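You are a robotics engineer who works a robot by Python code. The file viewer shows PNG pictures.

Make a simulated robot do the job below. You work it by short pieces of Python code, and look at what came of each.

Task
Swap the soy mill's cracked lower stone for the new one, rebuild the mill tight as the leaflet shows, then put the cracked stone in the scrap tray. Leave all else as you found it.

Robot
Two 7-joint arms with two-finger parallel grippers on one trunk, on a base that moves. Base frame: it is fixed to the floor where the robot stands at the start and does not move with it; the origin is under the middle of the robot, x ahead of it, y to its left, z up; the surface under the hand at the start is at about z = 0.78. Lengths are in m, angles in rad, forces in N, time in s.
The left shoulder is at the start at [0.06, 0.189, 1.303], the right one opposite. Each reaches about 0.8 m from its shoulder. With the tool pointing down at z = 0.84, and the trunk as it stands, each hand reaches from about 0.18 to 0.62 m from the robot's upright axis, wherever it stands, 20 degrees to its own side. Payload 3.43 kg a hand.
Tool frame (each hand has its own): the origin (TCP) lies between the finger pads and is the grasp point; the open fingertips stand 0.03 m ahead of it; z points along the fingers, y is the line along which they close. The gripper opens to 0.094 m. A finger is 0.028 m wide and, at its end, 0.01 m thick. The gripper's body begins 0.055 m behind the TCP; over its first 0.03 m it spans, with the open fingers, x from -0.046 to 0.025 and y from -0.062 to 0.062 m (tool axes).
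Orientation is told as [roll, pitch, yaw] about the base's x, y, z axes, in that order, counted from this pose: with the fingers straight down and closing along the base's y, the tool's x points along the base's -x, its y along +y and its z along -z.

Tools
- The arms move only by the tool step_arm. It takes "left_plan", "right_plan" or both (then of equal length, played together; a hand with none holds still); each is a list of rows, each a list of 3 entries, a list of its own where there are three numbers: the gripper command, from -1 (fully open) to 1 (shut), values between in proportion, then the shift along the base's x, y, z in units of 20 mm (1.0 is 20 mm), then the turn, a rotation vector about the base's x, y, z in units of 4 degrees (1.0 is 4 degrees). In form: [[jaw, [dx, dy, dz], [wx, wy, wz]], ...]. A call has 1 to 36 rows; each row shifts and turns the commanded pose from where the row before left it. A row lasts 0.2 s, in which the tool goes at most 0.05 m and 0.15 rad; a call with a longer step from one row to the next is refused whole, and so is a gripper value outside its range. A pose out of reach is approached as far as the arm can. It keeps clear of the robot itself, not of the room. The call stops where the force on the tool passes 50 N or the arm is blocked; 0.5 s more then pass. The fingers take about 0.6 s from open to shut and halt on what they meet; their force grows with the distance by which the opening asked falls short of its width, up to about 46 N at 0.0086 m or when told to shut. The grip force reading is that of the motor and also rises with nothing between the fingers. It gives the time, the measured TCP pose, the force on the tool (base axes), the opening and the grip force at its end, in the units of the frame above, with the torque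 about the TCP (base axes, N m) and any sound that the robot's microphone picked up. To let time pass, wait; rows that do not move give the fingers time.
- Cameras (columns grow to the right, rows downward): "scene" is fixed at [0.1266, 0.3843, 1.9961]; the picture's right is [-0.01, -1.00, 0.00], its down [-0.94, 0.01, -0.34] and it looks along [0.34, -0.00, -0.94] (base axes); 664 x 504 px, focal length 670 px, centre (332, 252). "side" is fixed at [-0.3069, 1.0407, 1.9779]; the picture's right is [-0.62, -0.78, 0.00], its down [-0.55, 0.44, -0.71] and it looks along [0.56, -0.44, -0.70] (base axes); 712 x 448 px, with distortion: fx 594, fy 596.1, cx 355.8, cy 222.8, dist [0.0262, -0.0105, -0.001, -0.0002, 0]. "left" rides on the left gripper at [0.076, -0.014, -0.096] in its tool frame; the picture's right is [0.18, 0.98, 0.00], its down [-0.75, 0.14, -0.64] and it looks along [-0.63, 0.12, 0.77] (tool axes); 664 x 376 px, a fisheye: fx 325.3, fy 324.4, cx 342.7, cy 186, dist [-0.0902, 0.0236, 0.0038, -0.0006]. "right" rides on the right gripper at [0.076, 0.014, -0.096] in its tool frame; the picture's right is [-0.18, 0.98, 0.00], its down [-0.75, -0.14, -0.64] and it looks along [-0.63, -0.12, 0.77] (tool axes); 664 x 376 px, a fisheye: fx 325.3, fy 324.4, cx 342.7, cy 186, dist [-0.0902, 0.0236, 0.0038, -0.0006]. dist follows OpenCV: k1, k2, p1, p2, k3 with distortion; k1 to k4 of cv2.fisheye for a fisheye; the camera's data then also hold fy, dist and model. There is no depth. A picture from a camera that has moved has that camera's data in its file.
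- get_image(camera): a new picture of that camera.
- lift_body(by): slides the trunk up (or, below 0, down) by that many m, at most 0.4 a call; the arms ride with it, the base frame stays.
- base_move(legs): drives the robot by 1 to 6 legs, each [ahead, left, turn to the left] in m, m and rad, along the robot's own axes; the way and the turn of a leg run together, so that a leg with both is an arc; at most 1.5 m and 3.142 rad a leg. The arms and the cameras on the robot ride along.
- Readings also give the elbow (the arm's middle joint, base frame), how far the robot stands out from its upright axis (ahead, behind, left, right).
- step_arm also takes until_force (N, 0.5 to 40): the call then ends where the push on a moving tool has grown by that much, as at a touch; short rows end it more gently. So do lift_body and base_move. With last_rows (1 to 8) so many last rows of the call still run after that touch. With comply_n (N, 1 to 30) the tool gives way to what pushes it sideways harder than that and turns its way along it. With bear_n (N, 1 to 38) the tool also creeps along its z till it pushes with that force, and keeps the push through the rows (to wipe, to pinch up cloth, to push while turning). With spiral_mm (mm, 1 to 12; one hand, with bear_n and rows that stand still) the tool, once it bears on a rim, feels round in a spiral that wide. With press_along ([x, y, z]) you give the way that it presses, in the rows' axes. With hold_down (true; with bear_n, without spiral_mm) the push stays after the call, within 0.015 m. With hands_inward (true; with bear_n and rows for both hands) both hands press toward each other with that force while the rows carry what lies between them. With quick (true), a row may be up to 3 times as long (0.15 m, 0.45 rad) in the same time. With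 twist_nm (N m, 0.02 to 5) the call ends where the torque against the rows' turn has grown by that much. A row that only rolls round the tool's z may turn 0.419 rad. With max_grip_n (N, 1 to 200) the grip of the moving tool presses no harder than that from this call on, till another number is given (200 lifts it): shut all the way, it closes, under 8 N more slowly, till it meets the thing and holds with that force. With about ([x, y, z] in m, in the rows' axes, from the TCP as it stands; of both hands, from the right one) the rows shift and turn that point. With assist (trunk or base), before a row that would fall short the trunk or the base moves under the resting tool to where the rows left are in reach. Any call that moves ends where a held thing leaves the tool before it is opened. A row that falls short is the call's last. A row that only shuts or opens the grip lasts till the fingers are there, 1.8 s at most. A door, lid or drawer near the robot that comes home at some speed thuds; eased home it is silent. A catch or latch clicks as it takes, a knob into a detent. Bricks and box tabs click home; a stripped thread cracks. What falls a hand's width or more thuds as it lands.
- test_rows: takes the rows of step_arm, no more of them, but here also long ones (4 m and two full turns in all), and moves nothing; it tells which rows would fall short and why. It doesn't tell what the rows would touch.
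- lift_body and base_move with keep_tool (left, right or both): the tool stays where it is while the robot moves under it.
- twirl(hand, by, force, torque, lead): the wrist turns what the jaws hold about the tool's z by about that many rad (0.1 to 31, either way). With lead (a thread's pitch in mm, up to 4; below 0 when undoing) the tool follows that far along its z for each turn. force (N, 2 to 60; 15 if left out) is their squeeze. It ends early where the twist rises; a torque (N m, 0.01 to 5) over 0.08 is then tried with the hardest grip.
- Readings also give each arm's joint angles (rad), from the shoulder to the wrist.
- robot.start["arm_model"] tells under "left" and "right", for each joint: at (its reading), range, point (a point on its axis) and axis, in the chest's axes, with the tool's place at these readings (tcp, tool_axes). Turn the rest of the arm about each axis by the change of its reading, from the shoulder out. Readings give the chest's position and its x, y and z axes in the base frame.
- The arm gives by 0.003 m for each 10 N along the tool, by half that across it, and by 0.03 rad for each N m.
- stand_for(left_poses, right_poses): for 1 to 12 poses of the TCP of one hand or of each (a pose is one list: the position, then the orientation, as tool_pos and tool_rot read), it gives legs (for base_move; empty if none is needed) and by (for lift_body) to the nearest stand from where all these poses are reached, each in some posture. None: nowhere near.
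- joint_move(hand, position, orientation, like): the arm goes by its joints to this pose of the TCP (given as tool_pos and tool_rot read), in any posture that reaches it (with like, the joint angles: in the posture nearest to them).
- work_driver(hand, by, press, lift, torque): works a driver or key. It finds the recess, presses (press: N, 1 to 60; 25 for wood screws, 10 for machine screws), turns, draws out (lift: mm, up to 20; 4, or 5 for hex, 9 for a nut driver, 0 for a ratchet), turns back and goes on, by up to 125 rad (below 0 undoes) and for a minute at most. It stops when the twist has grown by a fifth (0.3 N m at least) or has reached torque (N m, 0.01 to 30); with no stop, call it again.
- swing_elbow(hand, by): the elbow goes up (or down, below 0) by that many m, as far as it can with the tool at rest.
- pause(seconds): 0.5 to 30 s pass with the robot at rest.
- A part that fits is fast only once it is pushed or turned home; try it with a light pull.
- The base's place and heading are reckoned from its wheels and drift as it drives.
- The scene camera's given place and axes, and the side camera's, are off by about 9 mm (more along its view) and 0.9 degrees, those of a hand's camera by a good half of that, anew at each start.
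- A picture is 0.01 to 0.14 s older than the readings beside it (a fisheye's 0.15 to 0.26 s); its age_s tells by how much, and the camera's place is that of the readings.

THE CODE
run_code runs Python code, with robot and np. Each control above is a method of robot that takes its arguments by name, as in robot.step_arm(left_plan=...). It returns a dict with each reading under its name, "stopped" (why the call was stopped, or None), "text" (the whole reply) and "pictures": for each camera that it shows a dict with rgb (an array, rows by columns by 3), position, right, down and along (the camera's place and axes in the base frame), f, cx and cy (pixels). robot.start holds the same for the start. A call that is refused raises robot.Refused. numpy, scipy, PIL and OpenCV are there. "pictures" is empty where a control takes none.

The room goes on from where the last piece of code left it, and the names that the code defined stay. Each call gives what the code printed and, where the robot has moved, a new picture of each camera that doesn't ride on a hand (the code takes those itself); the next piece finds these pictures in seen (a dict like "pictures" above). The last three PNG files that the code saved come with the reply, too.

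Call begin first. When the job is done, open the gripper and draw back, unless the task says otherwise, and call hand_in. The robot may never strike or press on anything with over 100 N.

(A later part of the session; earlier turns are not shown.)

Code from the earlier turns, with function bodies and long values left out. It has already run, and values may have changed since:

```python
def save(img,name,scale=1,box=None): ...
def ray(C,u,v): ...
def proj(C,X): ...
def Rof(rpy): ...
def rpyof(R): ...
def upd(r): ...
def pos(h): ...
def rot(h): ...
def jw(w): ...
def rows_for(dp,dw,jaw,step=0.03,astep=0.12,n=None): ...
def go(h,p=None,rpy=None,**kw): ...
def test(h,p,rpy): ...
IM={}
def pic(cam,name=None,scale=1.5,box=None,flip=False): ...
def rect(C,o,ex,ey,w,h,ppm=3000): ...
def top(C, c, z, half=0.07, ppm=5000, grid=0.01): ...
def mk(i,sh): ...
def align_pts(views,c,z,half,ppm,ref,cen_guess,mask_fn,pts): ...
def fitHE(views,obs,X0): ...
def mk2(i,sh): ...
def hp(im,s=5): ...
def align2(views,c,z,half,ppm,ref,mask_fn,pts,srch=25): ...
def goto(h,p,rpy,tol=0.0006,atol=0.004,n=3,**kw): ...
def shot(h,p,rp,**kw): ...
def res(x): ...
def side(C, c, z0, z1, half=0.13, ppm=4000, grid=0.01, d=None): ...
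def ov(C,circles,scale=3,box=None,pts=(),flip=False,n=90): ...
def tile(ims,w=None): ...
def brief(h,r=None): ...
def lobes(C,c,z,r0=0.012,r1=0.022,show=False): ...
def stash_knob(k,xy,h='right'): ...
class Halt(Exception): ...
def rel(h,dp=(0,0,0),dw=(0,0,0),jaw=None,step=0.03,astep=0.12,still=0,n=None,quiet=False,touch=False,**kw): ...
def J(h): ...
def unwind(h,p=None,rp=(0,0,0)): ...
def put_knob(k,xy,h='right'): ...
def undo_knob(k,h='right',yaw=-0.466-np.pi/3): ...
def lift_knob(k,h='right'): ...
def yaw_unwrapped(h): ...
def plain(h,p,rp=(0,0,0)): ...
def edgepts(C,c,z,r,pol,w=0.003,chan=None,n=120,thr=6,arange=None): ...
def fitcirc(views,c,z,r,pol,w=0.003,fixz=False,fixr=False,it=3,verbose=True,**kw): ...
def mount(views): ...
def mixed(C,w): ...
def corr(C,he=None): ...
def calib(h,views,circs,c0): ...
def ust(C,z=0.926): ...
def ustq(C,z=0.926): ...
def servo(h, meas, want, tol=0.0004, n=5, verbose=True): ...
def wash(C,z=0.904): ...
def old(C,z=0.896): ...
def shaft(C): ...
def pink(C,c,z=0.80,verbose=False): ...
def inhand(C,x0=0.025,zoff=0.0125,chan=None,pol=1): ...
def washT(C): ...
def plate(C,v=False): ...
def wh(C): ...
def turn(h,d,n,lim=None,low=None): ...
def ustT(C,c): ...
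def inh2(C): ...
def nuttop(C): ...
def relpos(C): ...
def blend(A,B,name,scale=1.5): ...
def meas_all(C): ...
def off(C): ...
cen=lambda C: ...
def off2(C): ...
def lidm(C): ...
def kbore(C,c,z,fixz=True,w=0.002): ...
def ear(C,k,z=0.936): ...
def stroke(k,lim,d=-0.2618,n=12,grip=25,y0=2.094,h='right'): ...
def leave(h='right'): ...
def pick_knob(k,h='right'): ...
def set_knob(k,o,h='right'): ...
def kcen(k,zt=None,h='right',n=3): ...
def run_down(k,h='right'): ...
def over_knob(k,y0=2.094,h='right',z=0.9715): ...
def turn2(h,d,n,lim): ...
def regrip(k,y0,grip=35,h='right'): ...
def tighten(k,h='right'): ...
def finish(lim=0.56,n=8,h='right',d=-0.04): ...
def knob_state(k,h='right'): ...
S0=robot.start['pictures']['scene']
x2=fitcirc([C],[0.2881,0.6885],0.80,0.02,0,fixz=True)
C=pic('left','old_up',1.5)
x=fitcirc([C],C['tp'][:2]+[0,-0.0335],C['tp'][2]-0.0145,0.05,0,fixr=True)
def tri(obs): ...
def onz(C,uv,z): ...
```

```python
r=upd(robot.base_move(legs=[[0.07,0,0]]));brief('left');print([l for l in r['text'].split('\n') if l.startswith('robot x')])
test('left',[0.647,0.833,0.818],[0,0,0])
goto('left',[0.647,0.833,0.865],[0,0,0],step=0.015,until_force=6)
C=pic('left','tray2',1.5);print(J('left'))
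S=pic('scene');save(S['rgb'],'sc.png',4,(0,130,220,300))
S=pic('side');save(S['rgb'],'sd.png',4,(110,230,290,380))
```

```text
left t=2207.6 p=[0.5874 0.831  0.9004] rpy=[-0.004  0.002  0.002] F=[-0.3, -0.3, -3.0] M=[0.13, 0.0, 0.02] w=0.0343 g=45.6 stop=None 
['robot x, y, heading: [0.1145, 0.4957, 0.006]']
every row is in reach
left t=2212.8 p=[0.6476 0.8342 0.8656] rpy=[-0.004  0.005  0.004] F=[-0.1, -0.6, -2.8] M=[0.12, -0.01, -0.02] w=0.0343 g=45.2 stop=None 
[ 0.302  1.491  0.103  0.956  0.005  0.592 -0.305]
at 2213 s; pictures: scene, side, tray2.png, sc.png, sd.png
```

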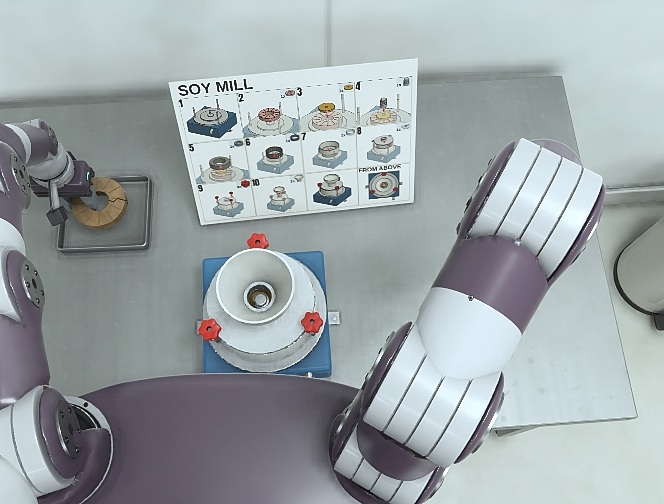

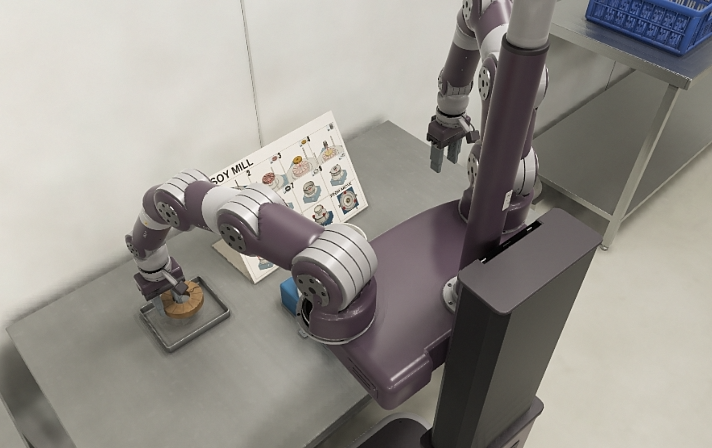

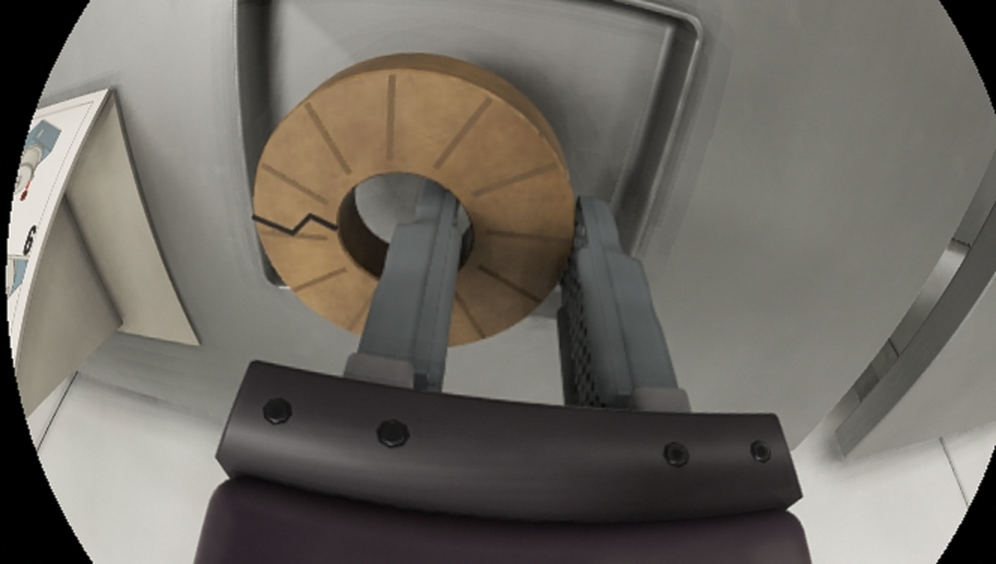

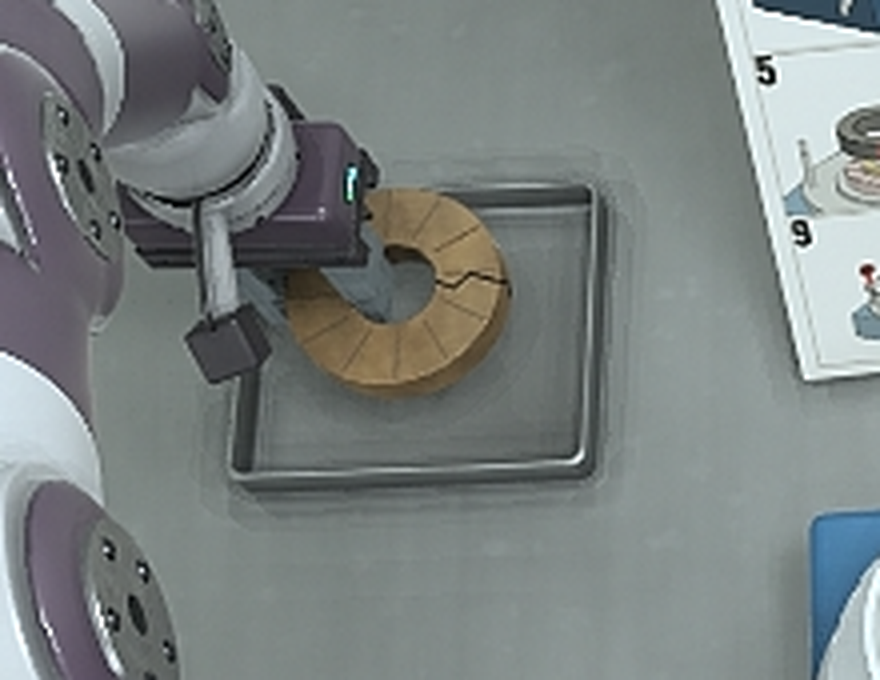

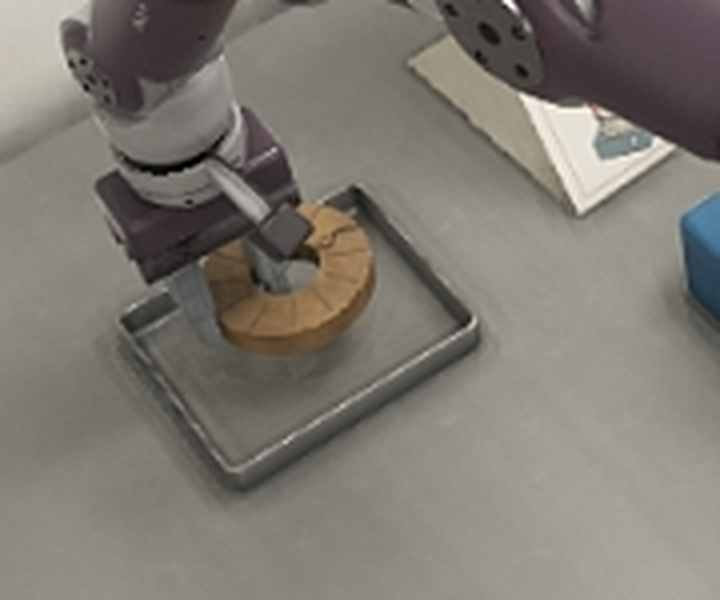

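```python
C=IM['tray2']
print([onz(C,np.array(p)/1.5,0.80).round(3)[:2] for p in [(697,20),(640,245),(272,286),(236,5),(620,1)]],C['tp'])
rel('left',[0,-0.002,-0.035],step=0.007,until_force=4,still=1)
r=rel('left',[0,0,-0.02],step=0.0015,until_force=4,touch=True,still=1)
C=pic('left','tray3',1.5)
S=pic('scene');save(S['rgb'],'sc.png',4,(0,130,220,300))
```

```text
[array([0.571, 0.887]), array([0.672, 0.896]), array([0.73 , 0.726]), array([0.588, 0.717]), array([0.573, 0.858])] [0.6476 0.8342 0.8656]
left t=2214.6 p=[0.6472 0.8324 0.8302] rpy=[-0.004  0.005  0.004] F=[0.6, -0.9, -3.3] M=[0.09, 0.02, 0.02] w=0.0343 g=46.1 stop=None 
left t=2217.4 p=[0.6469 0.8329 0.8192] rpy=[-0.006  0.005  0.004] F=[-0.7, 0.3, -2.6] M=[0.08, 0.04, 0.01] w=0.0343 g=45.7 stop=stopped in row 11 (left hand): FORCE
at 2217 s; pictures: scene, side, tray3.png, sc.png
```

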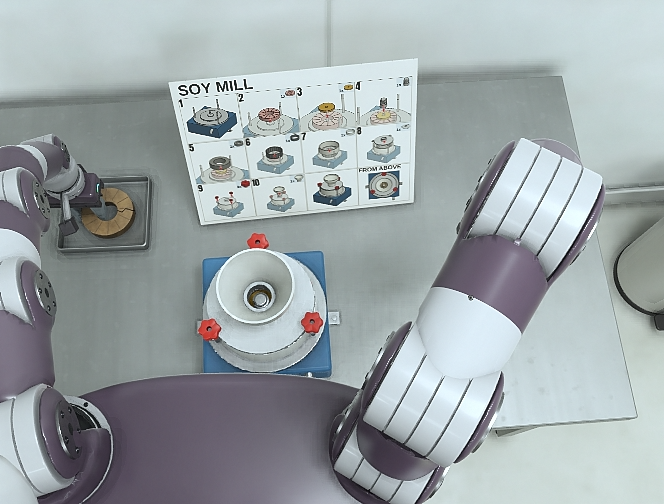

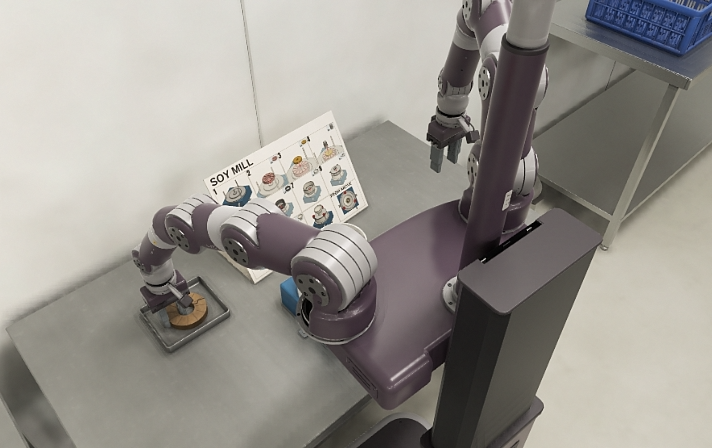

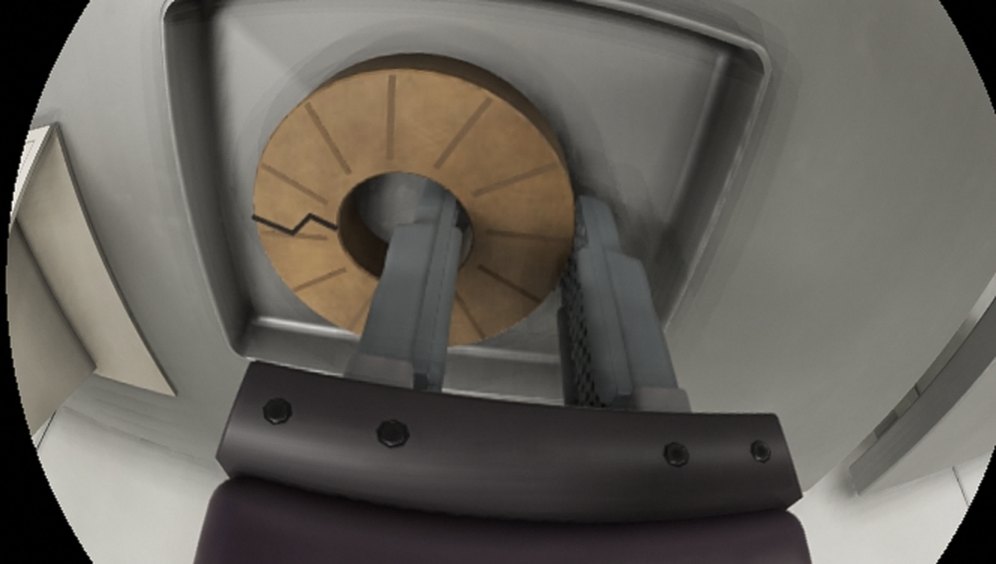

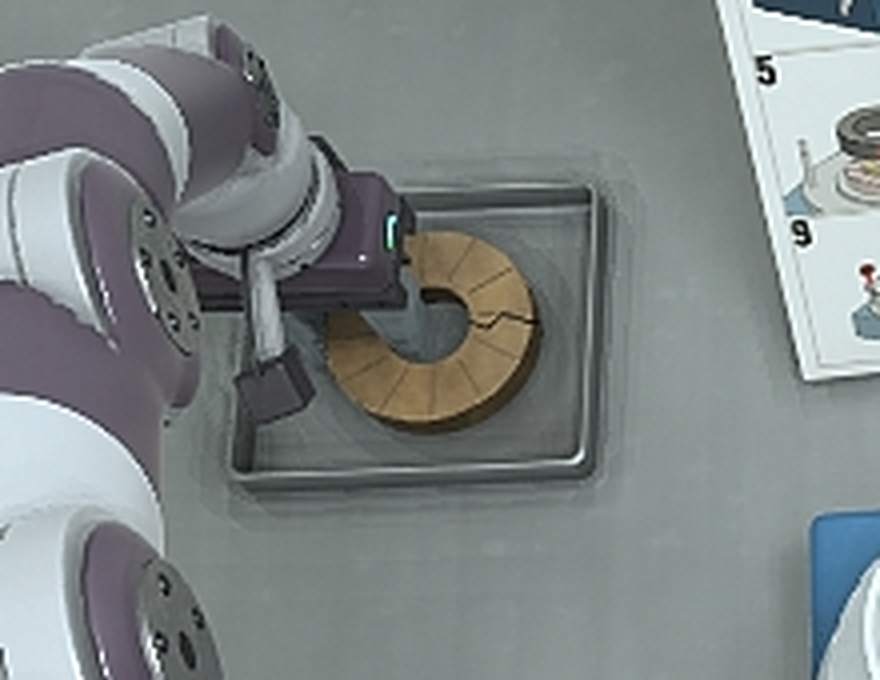

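```python
rel('left',[0,0,-0.0012],still=2)
rel('left',jaw=1,still=4,max_grip_n=6)
rel('left',jaw=jw(0.046),still=4)
rel('left',[0,0,0.05],step=0.008,until_force=4)
go('left',[0.60,0.84,0.95],[0,0,0],quiet=True)
C=shot('left',[0.62,0.82,0.95],[0,0,0],jaw=-1);save(C['rgb'],'A.png',1.5)
x=fitcirc([C],[0.646,0.801],0.803,0.05,0,fixr=True)
go('left',[0.48,0.90,1.10],[0,0,0],quiet=True)
rel('right',jaw=-1,still=4)
r=upd(robot.base_move(legs=[[-0.22,0,0]]));brief('left');brief('right')
S=pic('scene','final',1.6);S2=pic('side','final2',1.5)
```

```text
left t=2218.0 p=[0.6469 0.833  0.8191] rpy=[-0.006  0.006  0.004] F=[-0.1, -0.5, 0.4] M=[0.08, 0.09, -0.02] w=0.0343 g=45.6 stop=None 
left t=2219.1 p=[0.6467 0.8326 0.8191] rpy=[-0.003 -0.003  0.002] F=[0.0, -0.2, 0.2] M=[0.08, -0.01, -0.01] w=0.0353 g=7.3 stop=None 
left t=2220.5 p=[0.6479 0.8315 0.8178] rpy=[-0.003 -0.001  0.002] F=[-0.8, -0.3, -0.5] M=[0.01, -0.01, 0.02] w=0.0459 g=0.0 stop=None 
left t=2223.0 p=[0.6475 0.8317 0.8682] rpy=[-0.003 -0.001  0.004] F=[0.7, 0.0, 0.6] M=[0.01, 0.03, -0.04] w=0.0459 g=0.0 stop=None 
circle [0.6468 0.8004 0.8051 0.05  ] n [113] mad 0.3
right t=2228.8 p=[0.4492 0.1474 1.0811] rpy=[-0.001 -0.001  0.001] F=[0.1, 0.1, -0.1] M=[0.01, 0.0, 0.01] w=0.0941 g=0.1 stop=None 
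left t=2231.1 p=[0.2652 0.8974 1.1006] rpy=[-0.005 -0.001 -0.003] F=[-0.1, 0.0, -0.7] M=[-0.01, 0.02, 0.0] w=0.0942 g=0.0 stop=None 
right t=2231.1 p=[0.2322 0.1466 1.0809] rpy=[-0.001 -0.001  0.   ] F=[-0.1, 0.4, -0.4] M=[-0.01, 0.01, 0.02] w=0.0941 g=0.1 stop=None
at 2231 s; pictures: scene, side, A.png, final.png, final2.png
```

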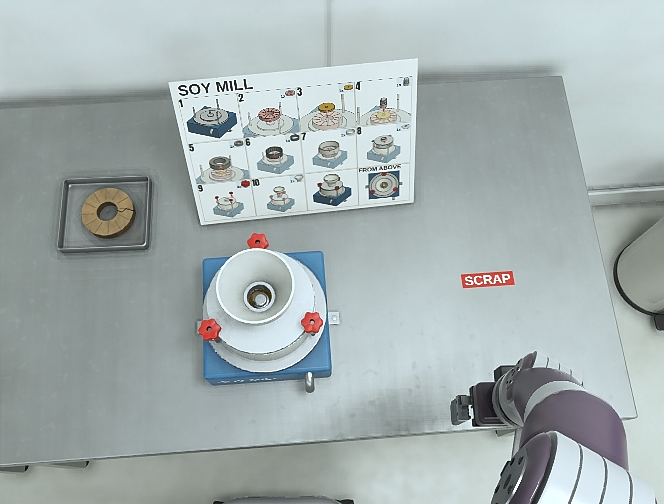

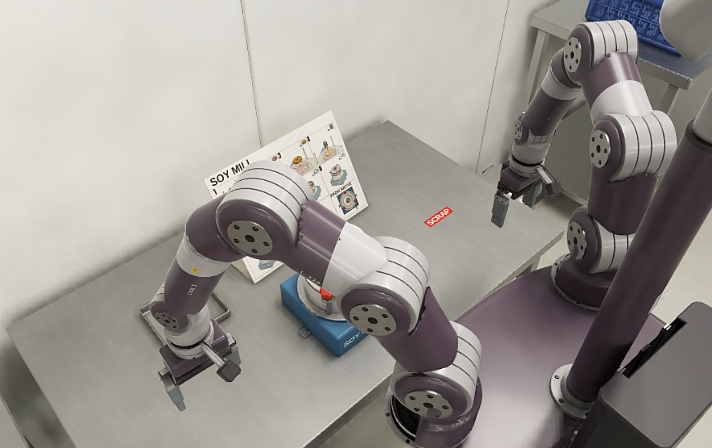

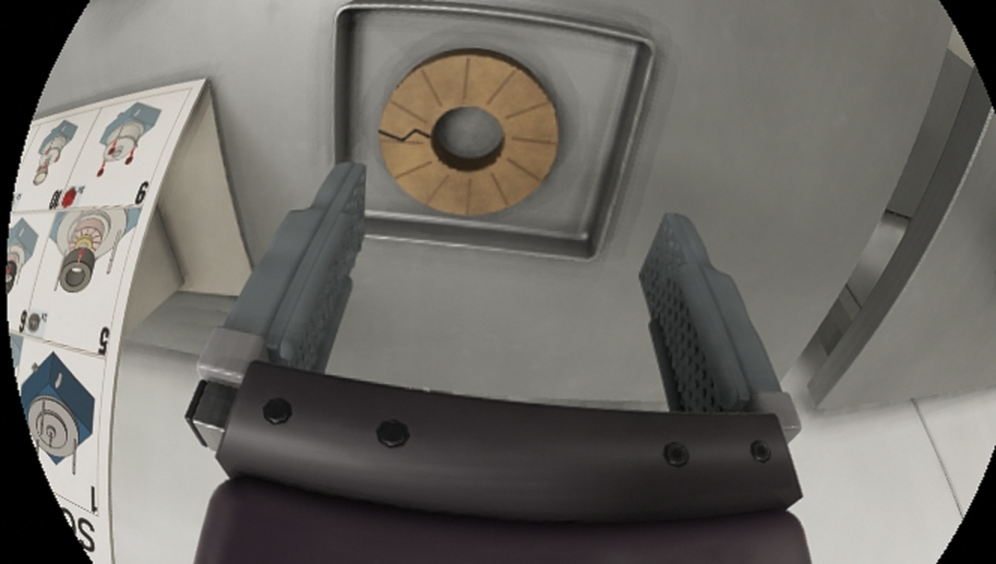

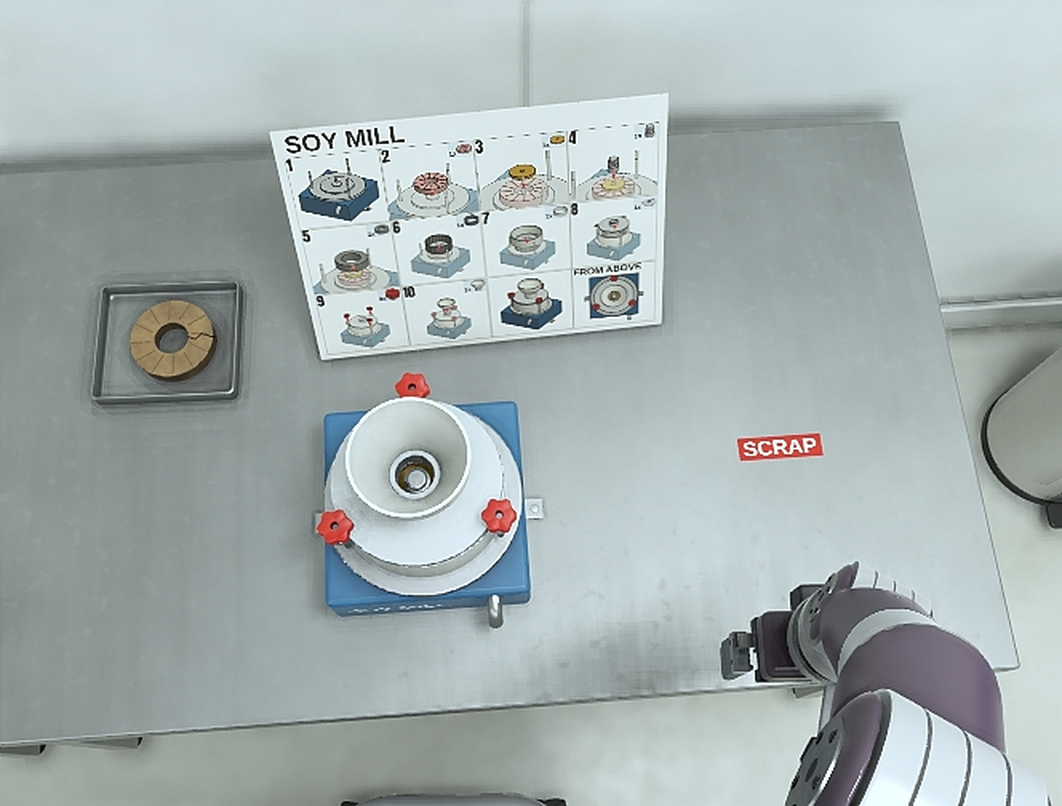

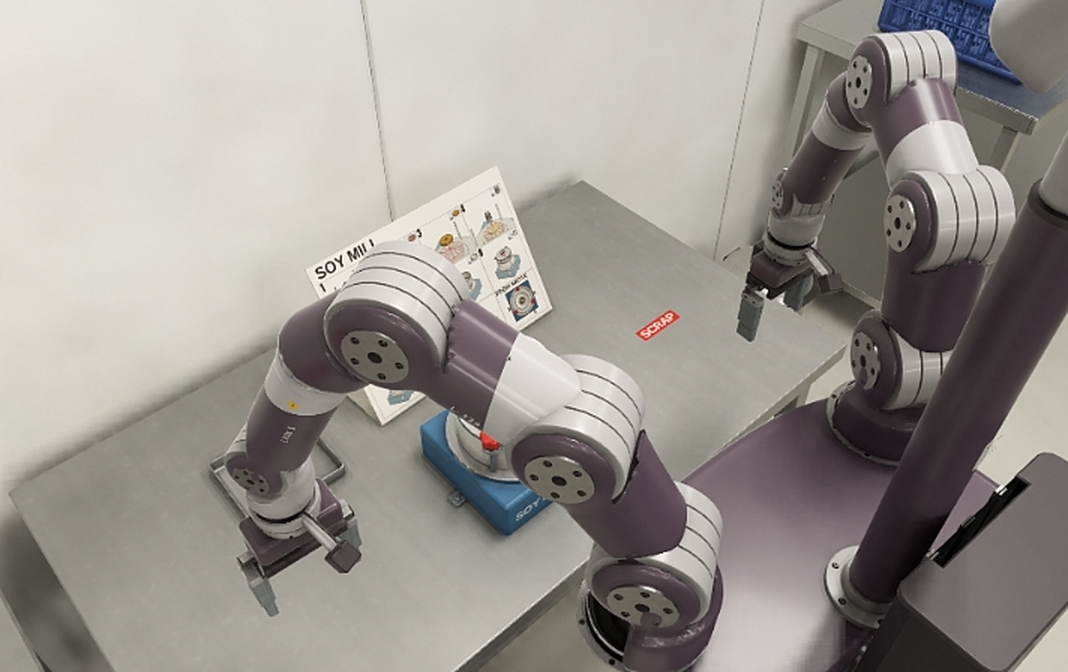

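```python
r=upd(robot.pause(seconds=2));S=pic('scene');blend(S,S0,'diff',1.6)
```

```text
at 2233 s; pictures: scene, side, diff.png
```

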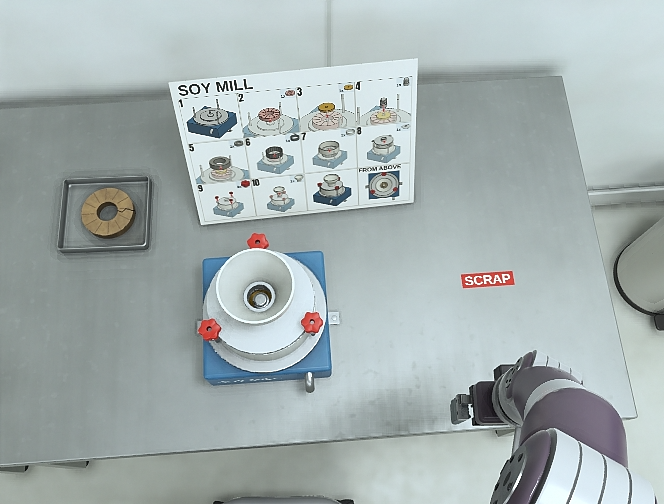

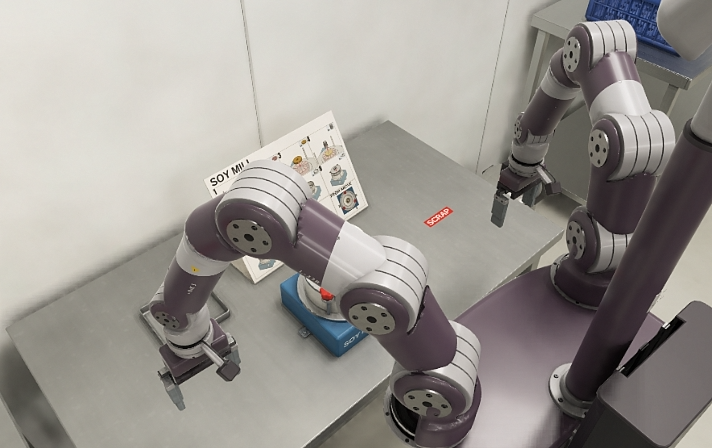

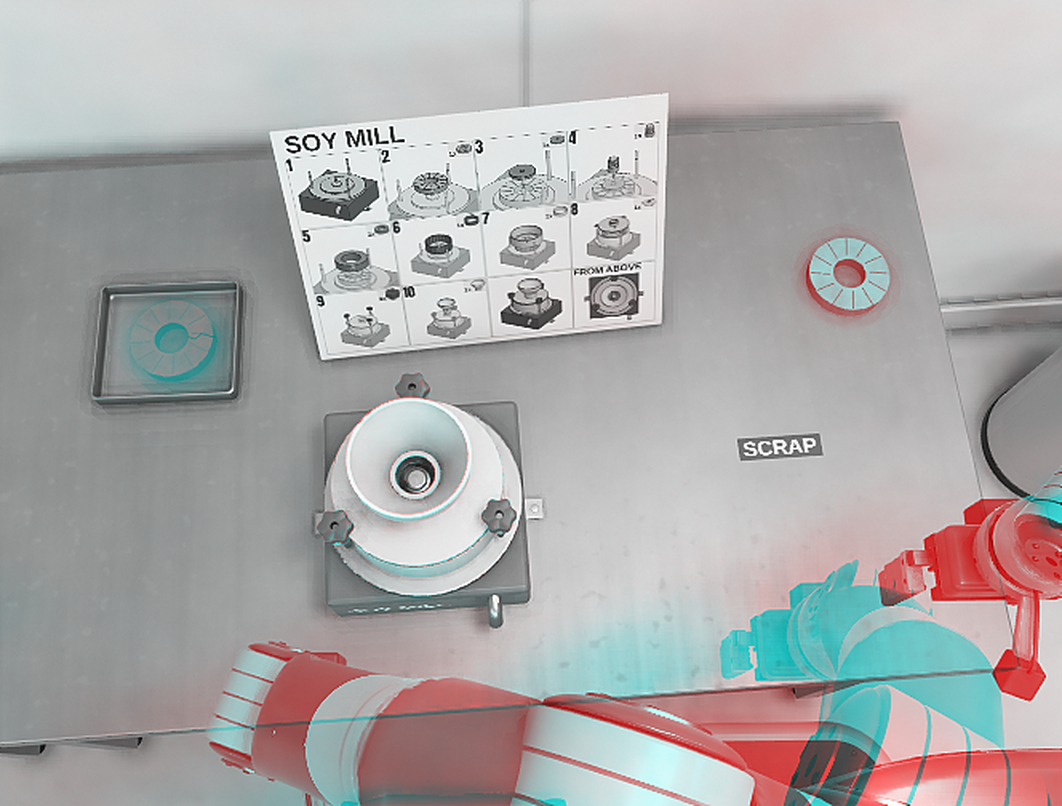

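Request:
hand_in()

```text
Handed in.
```

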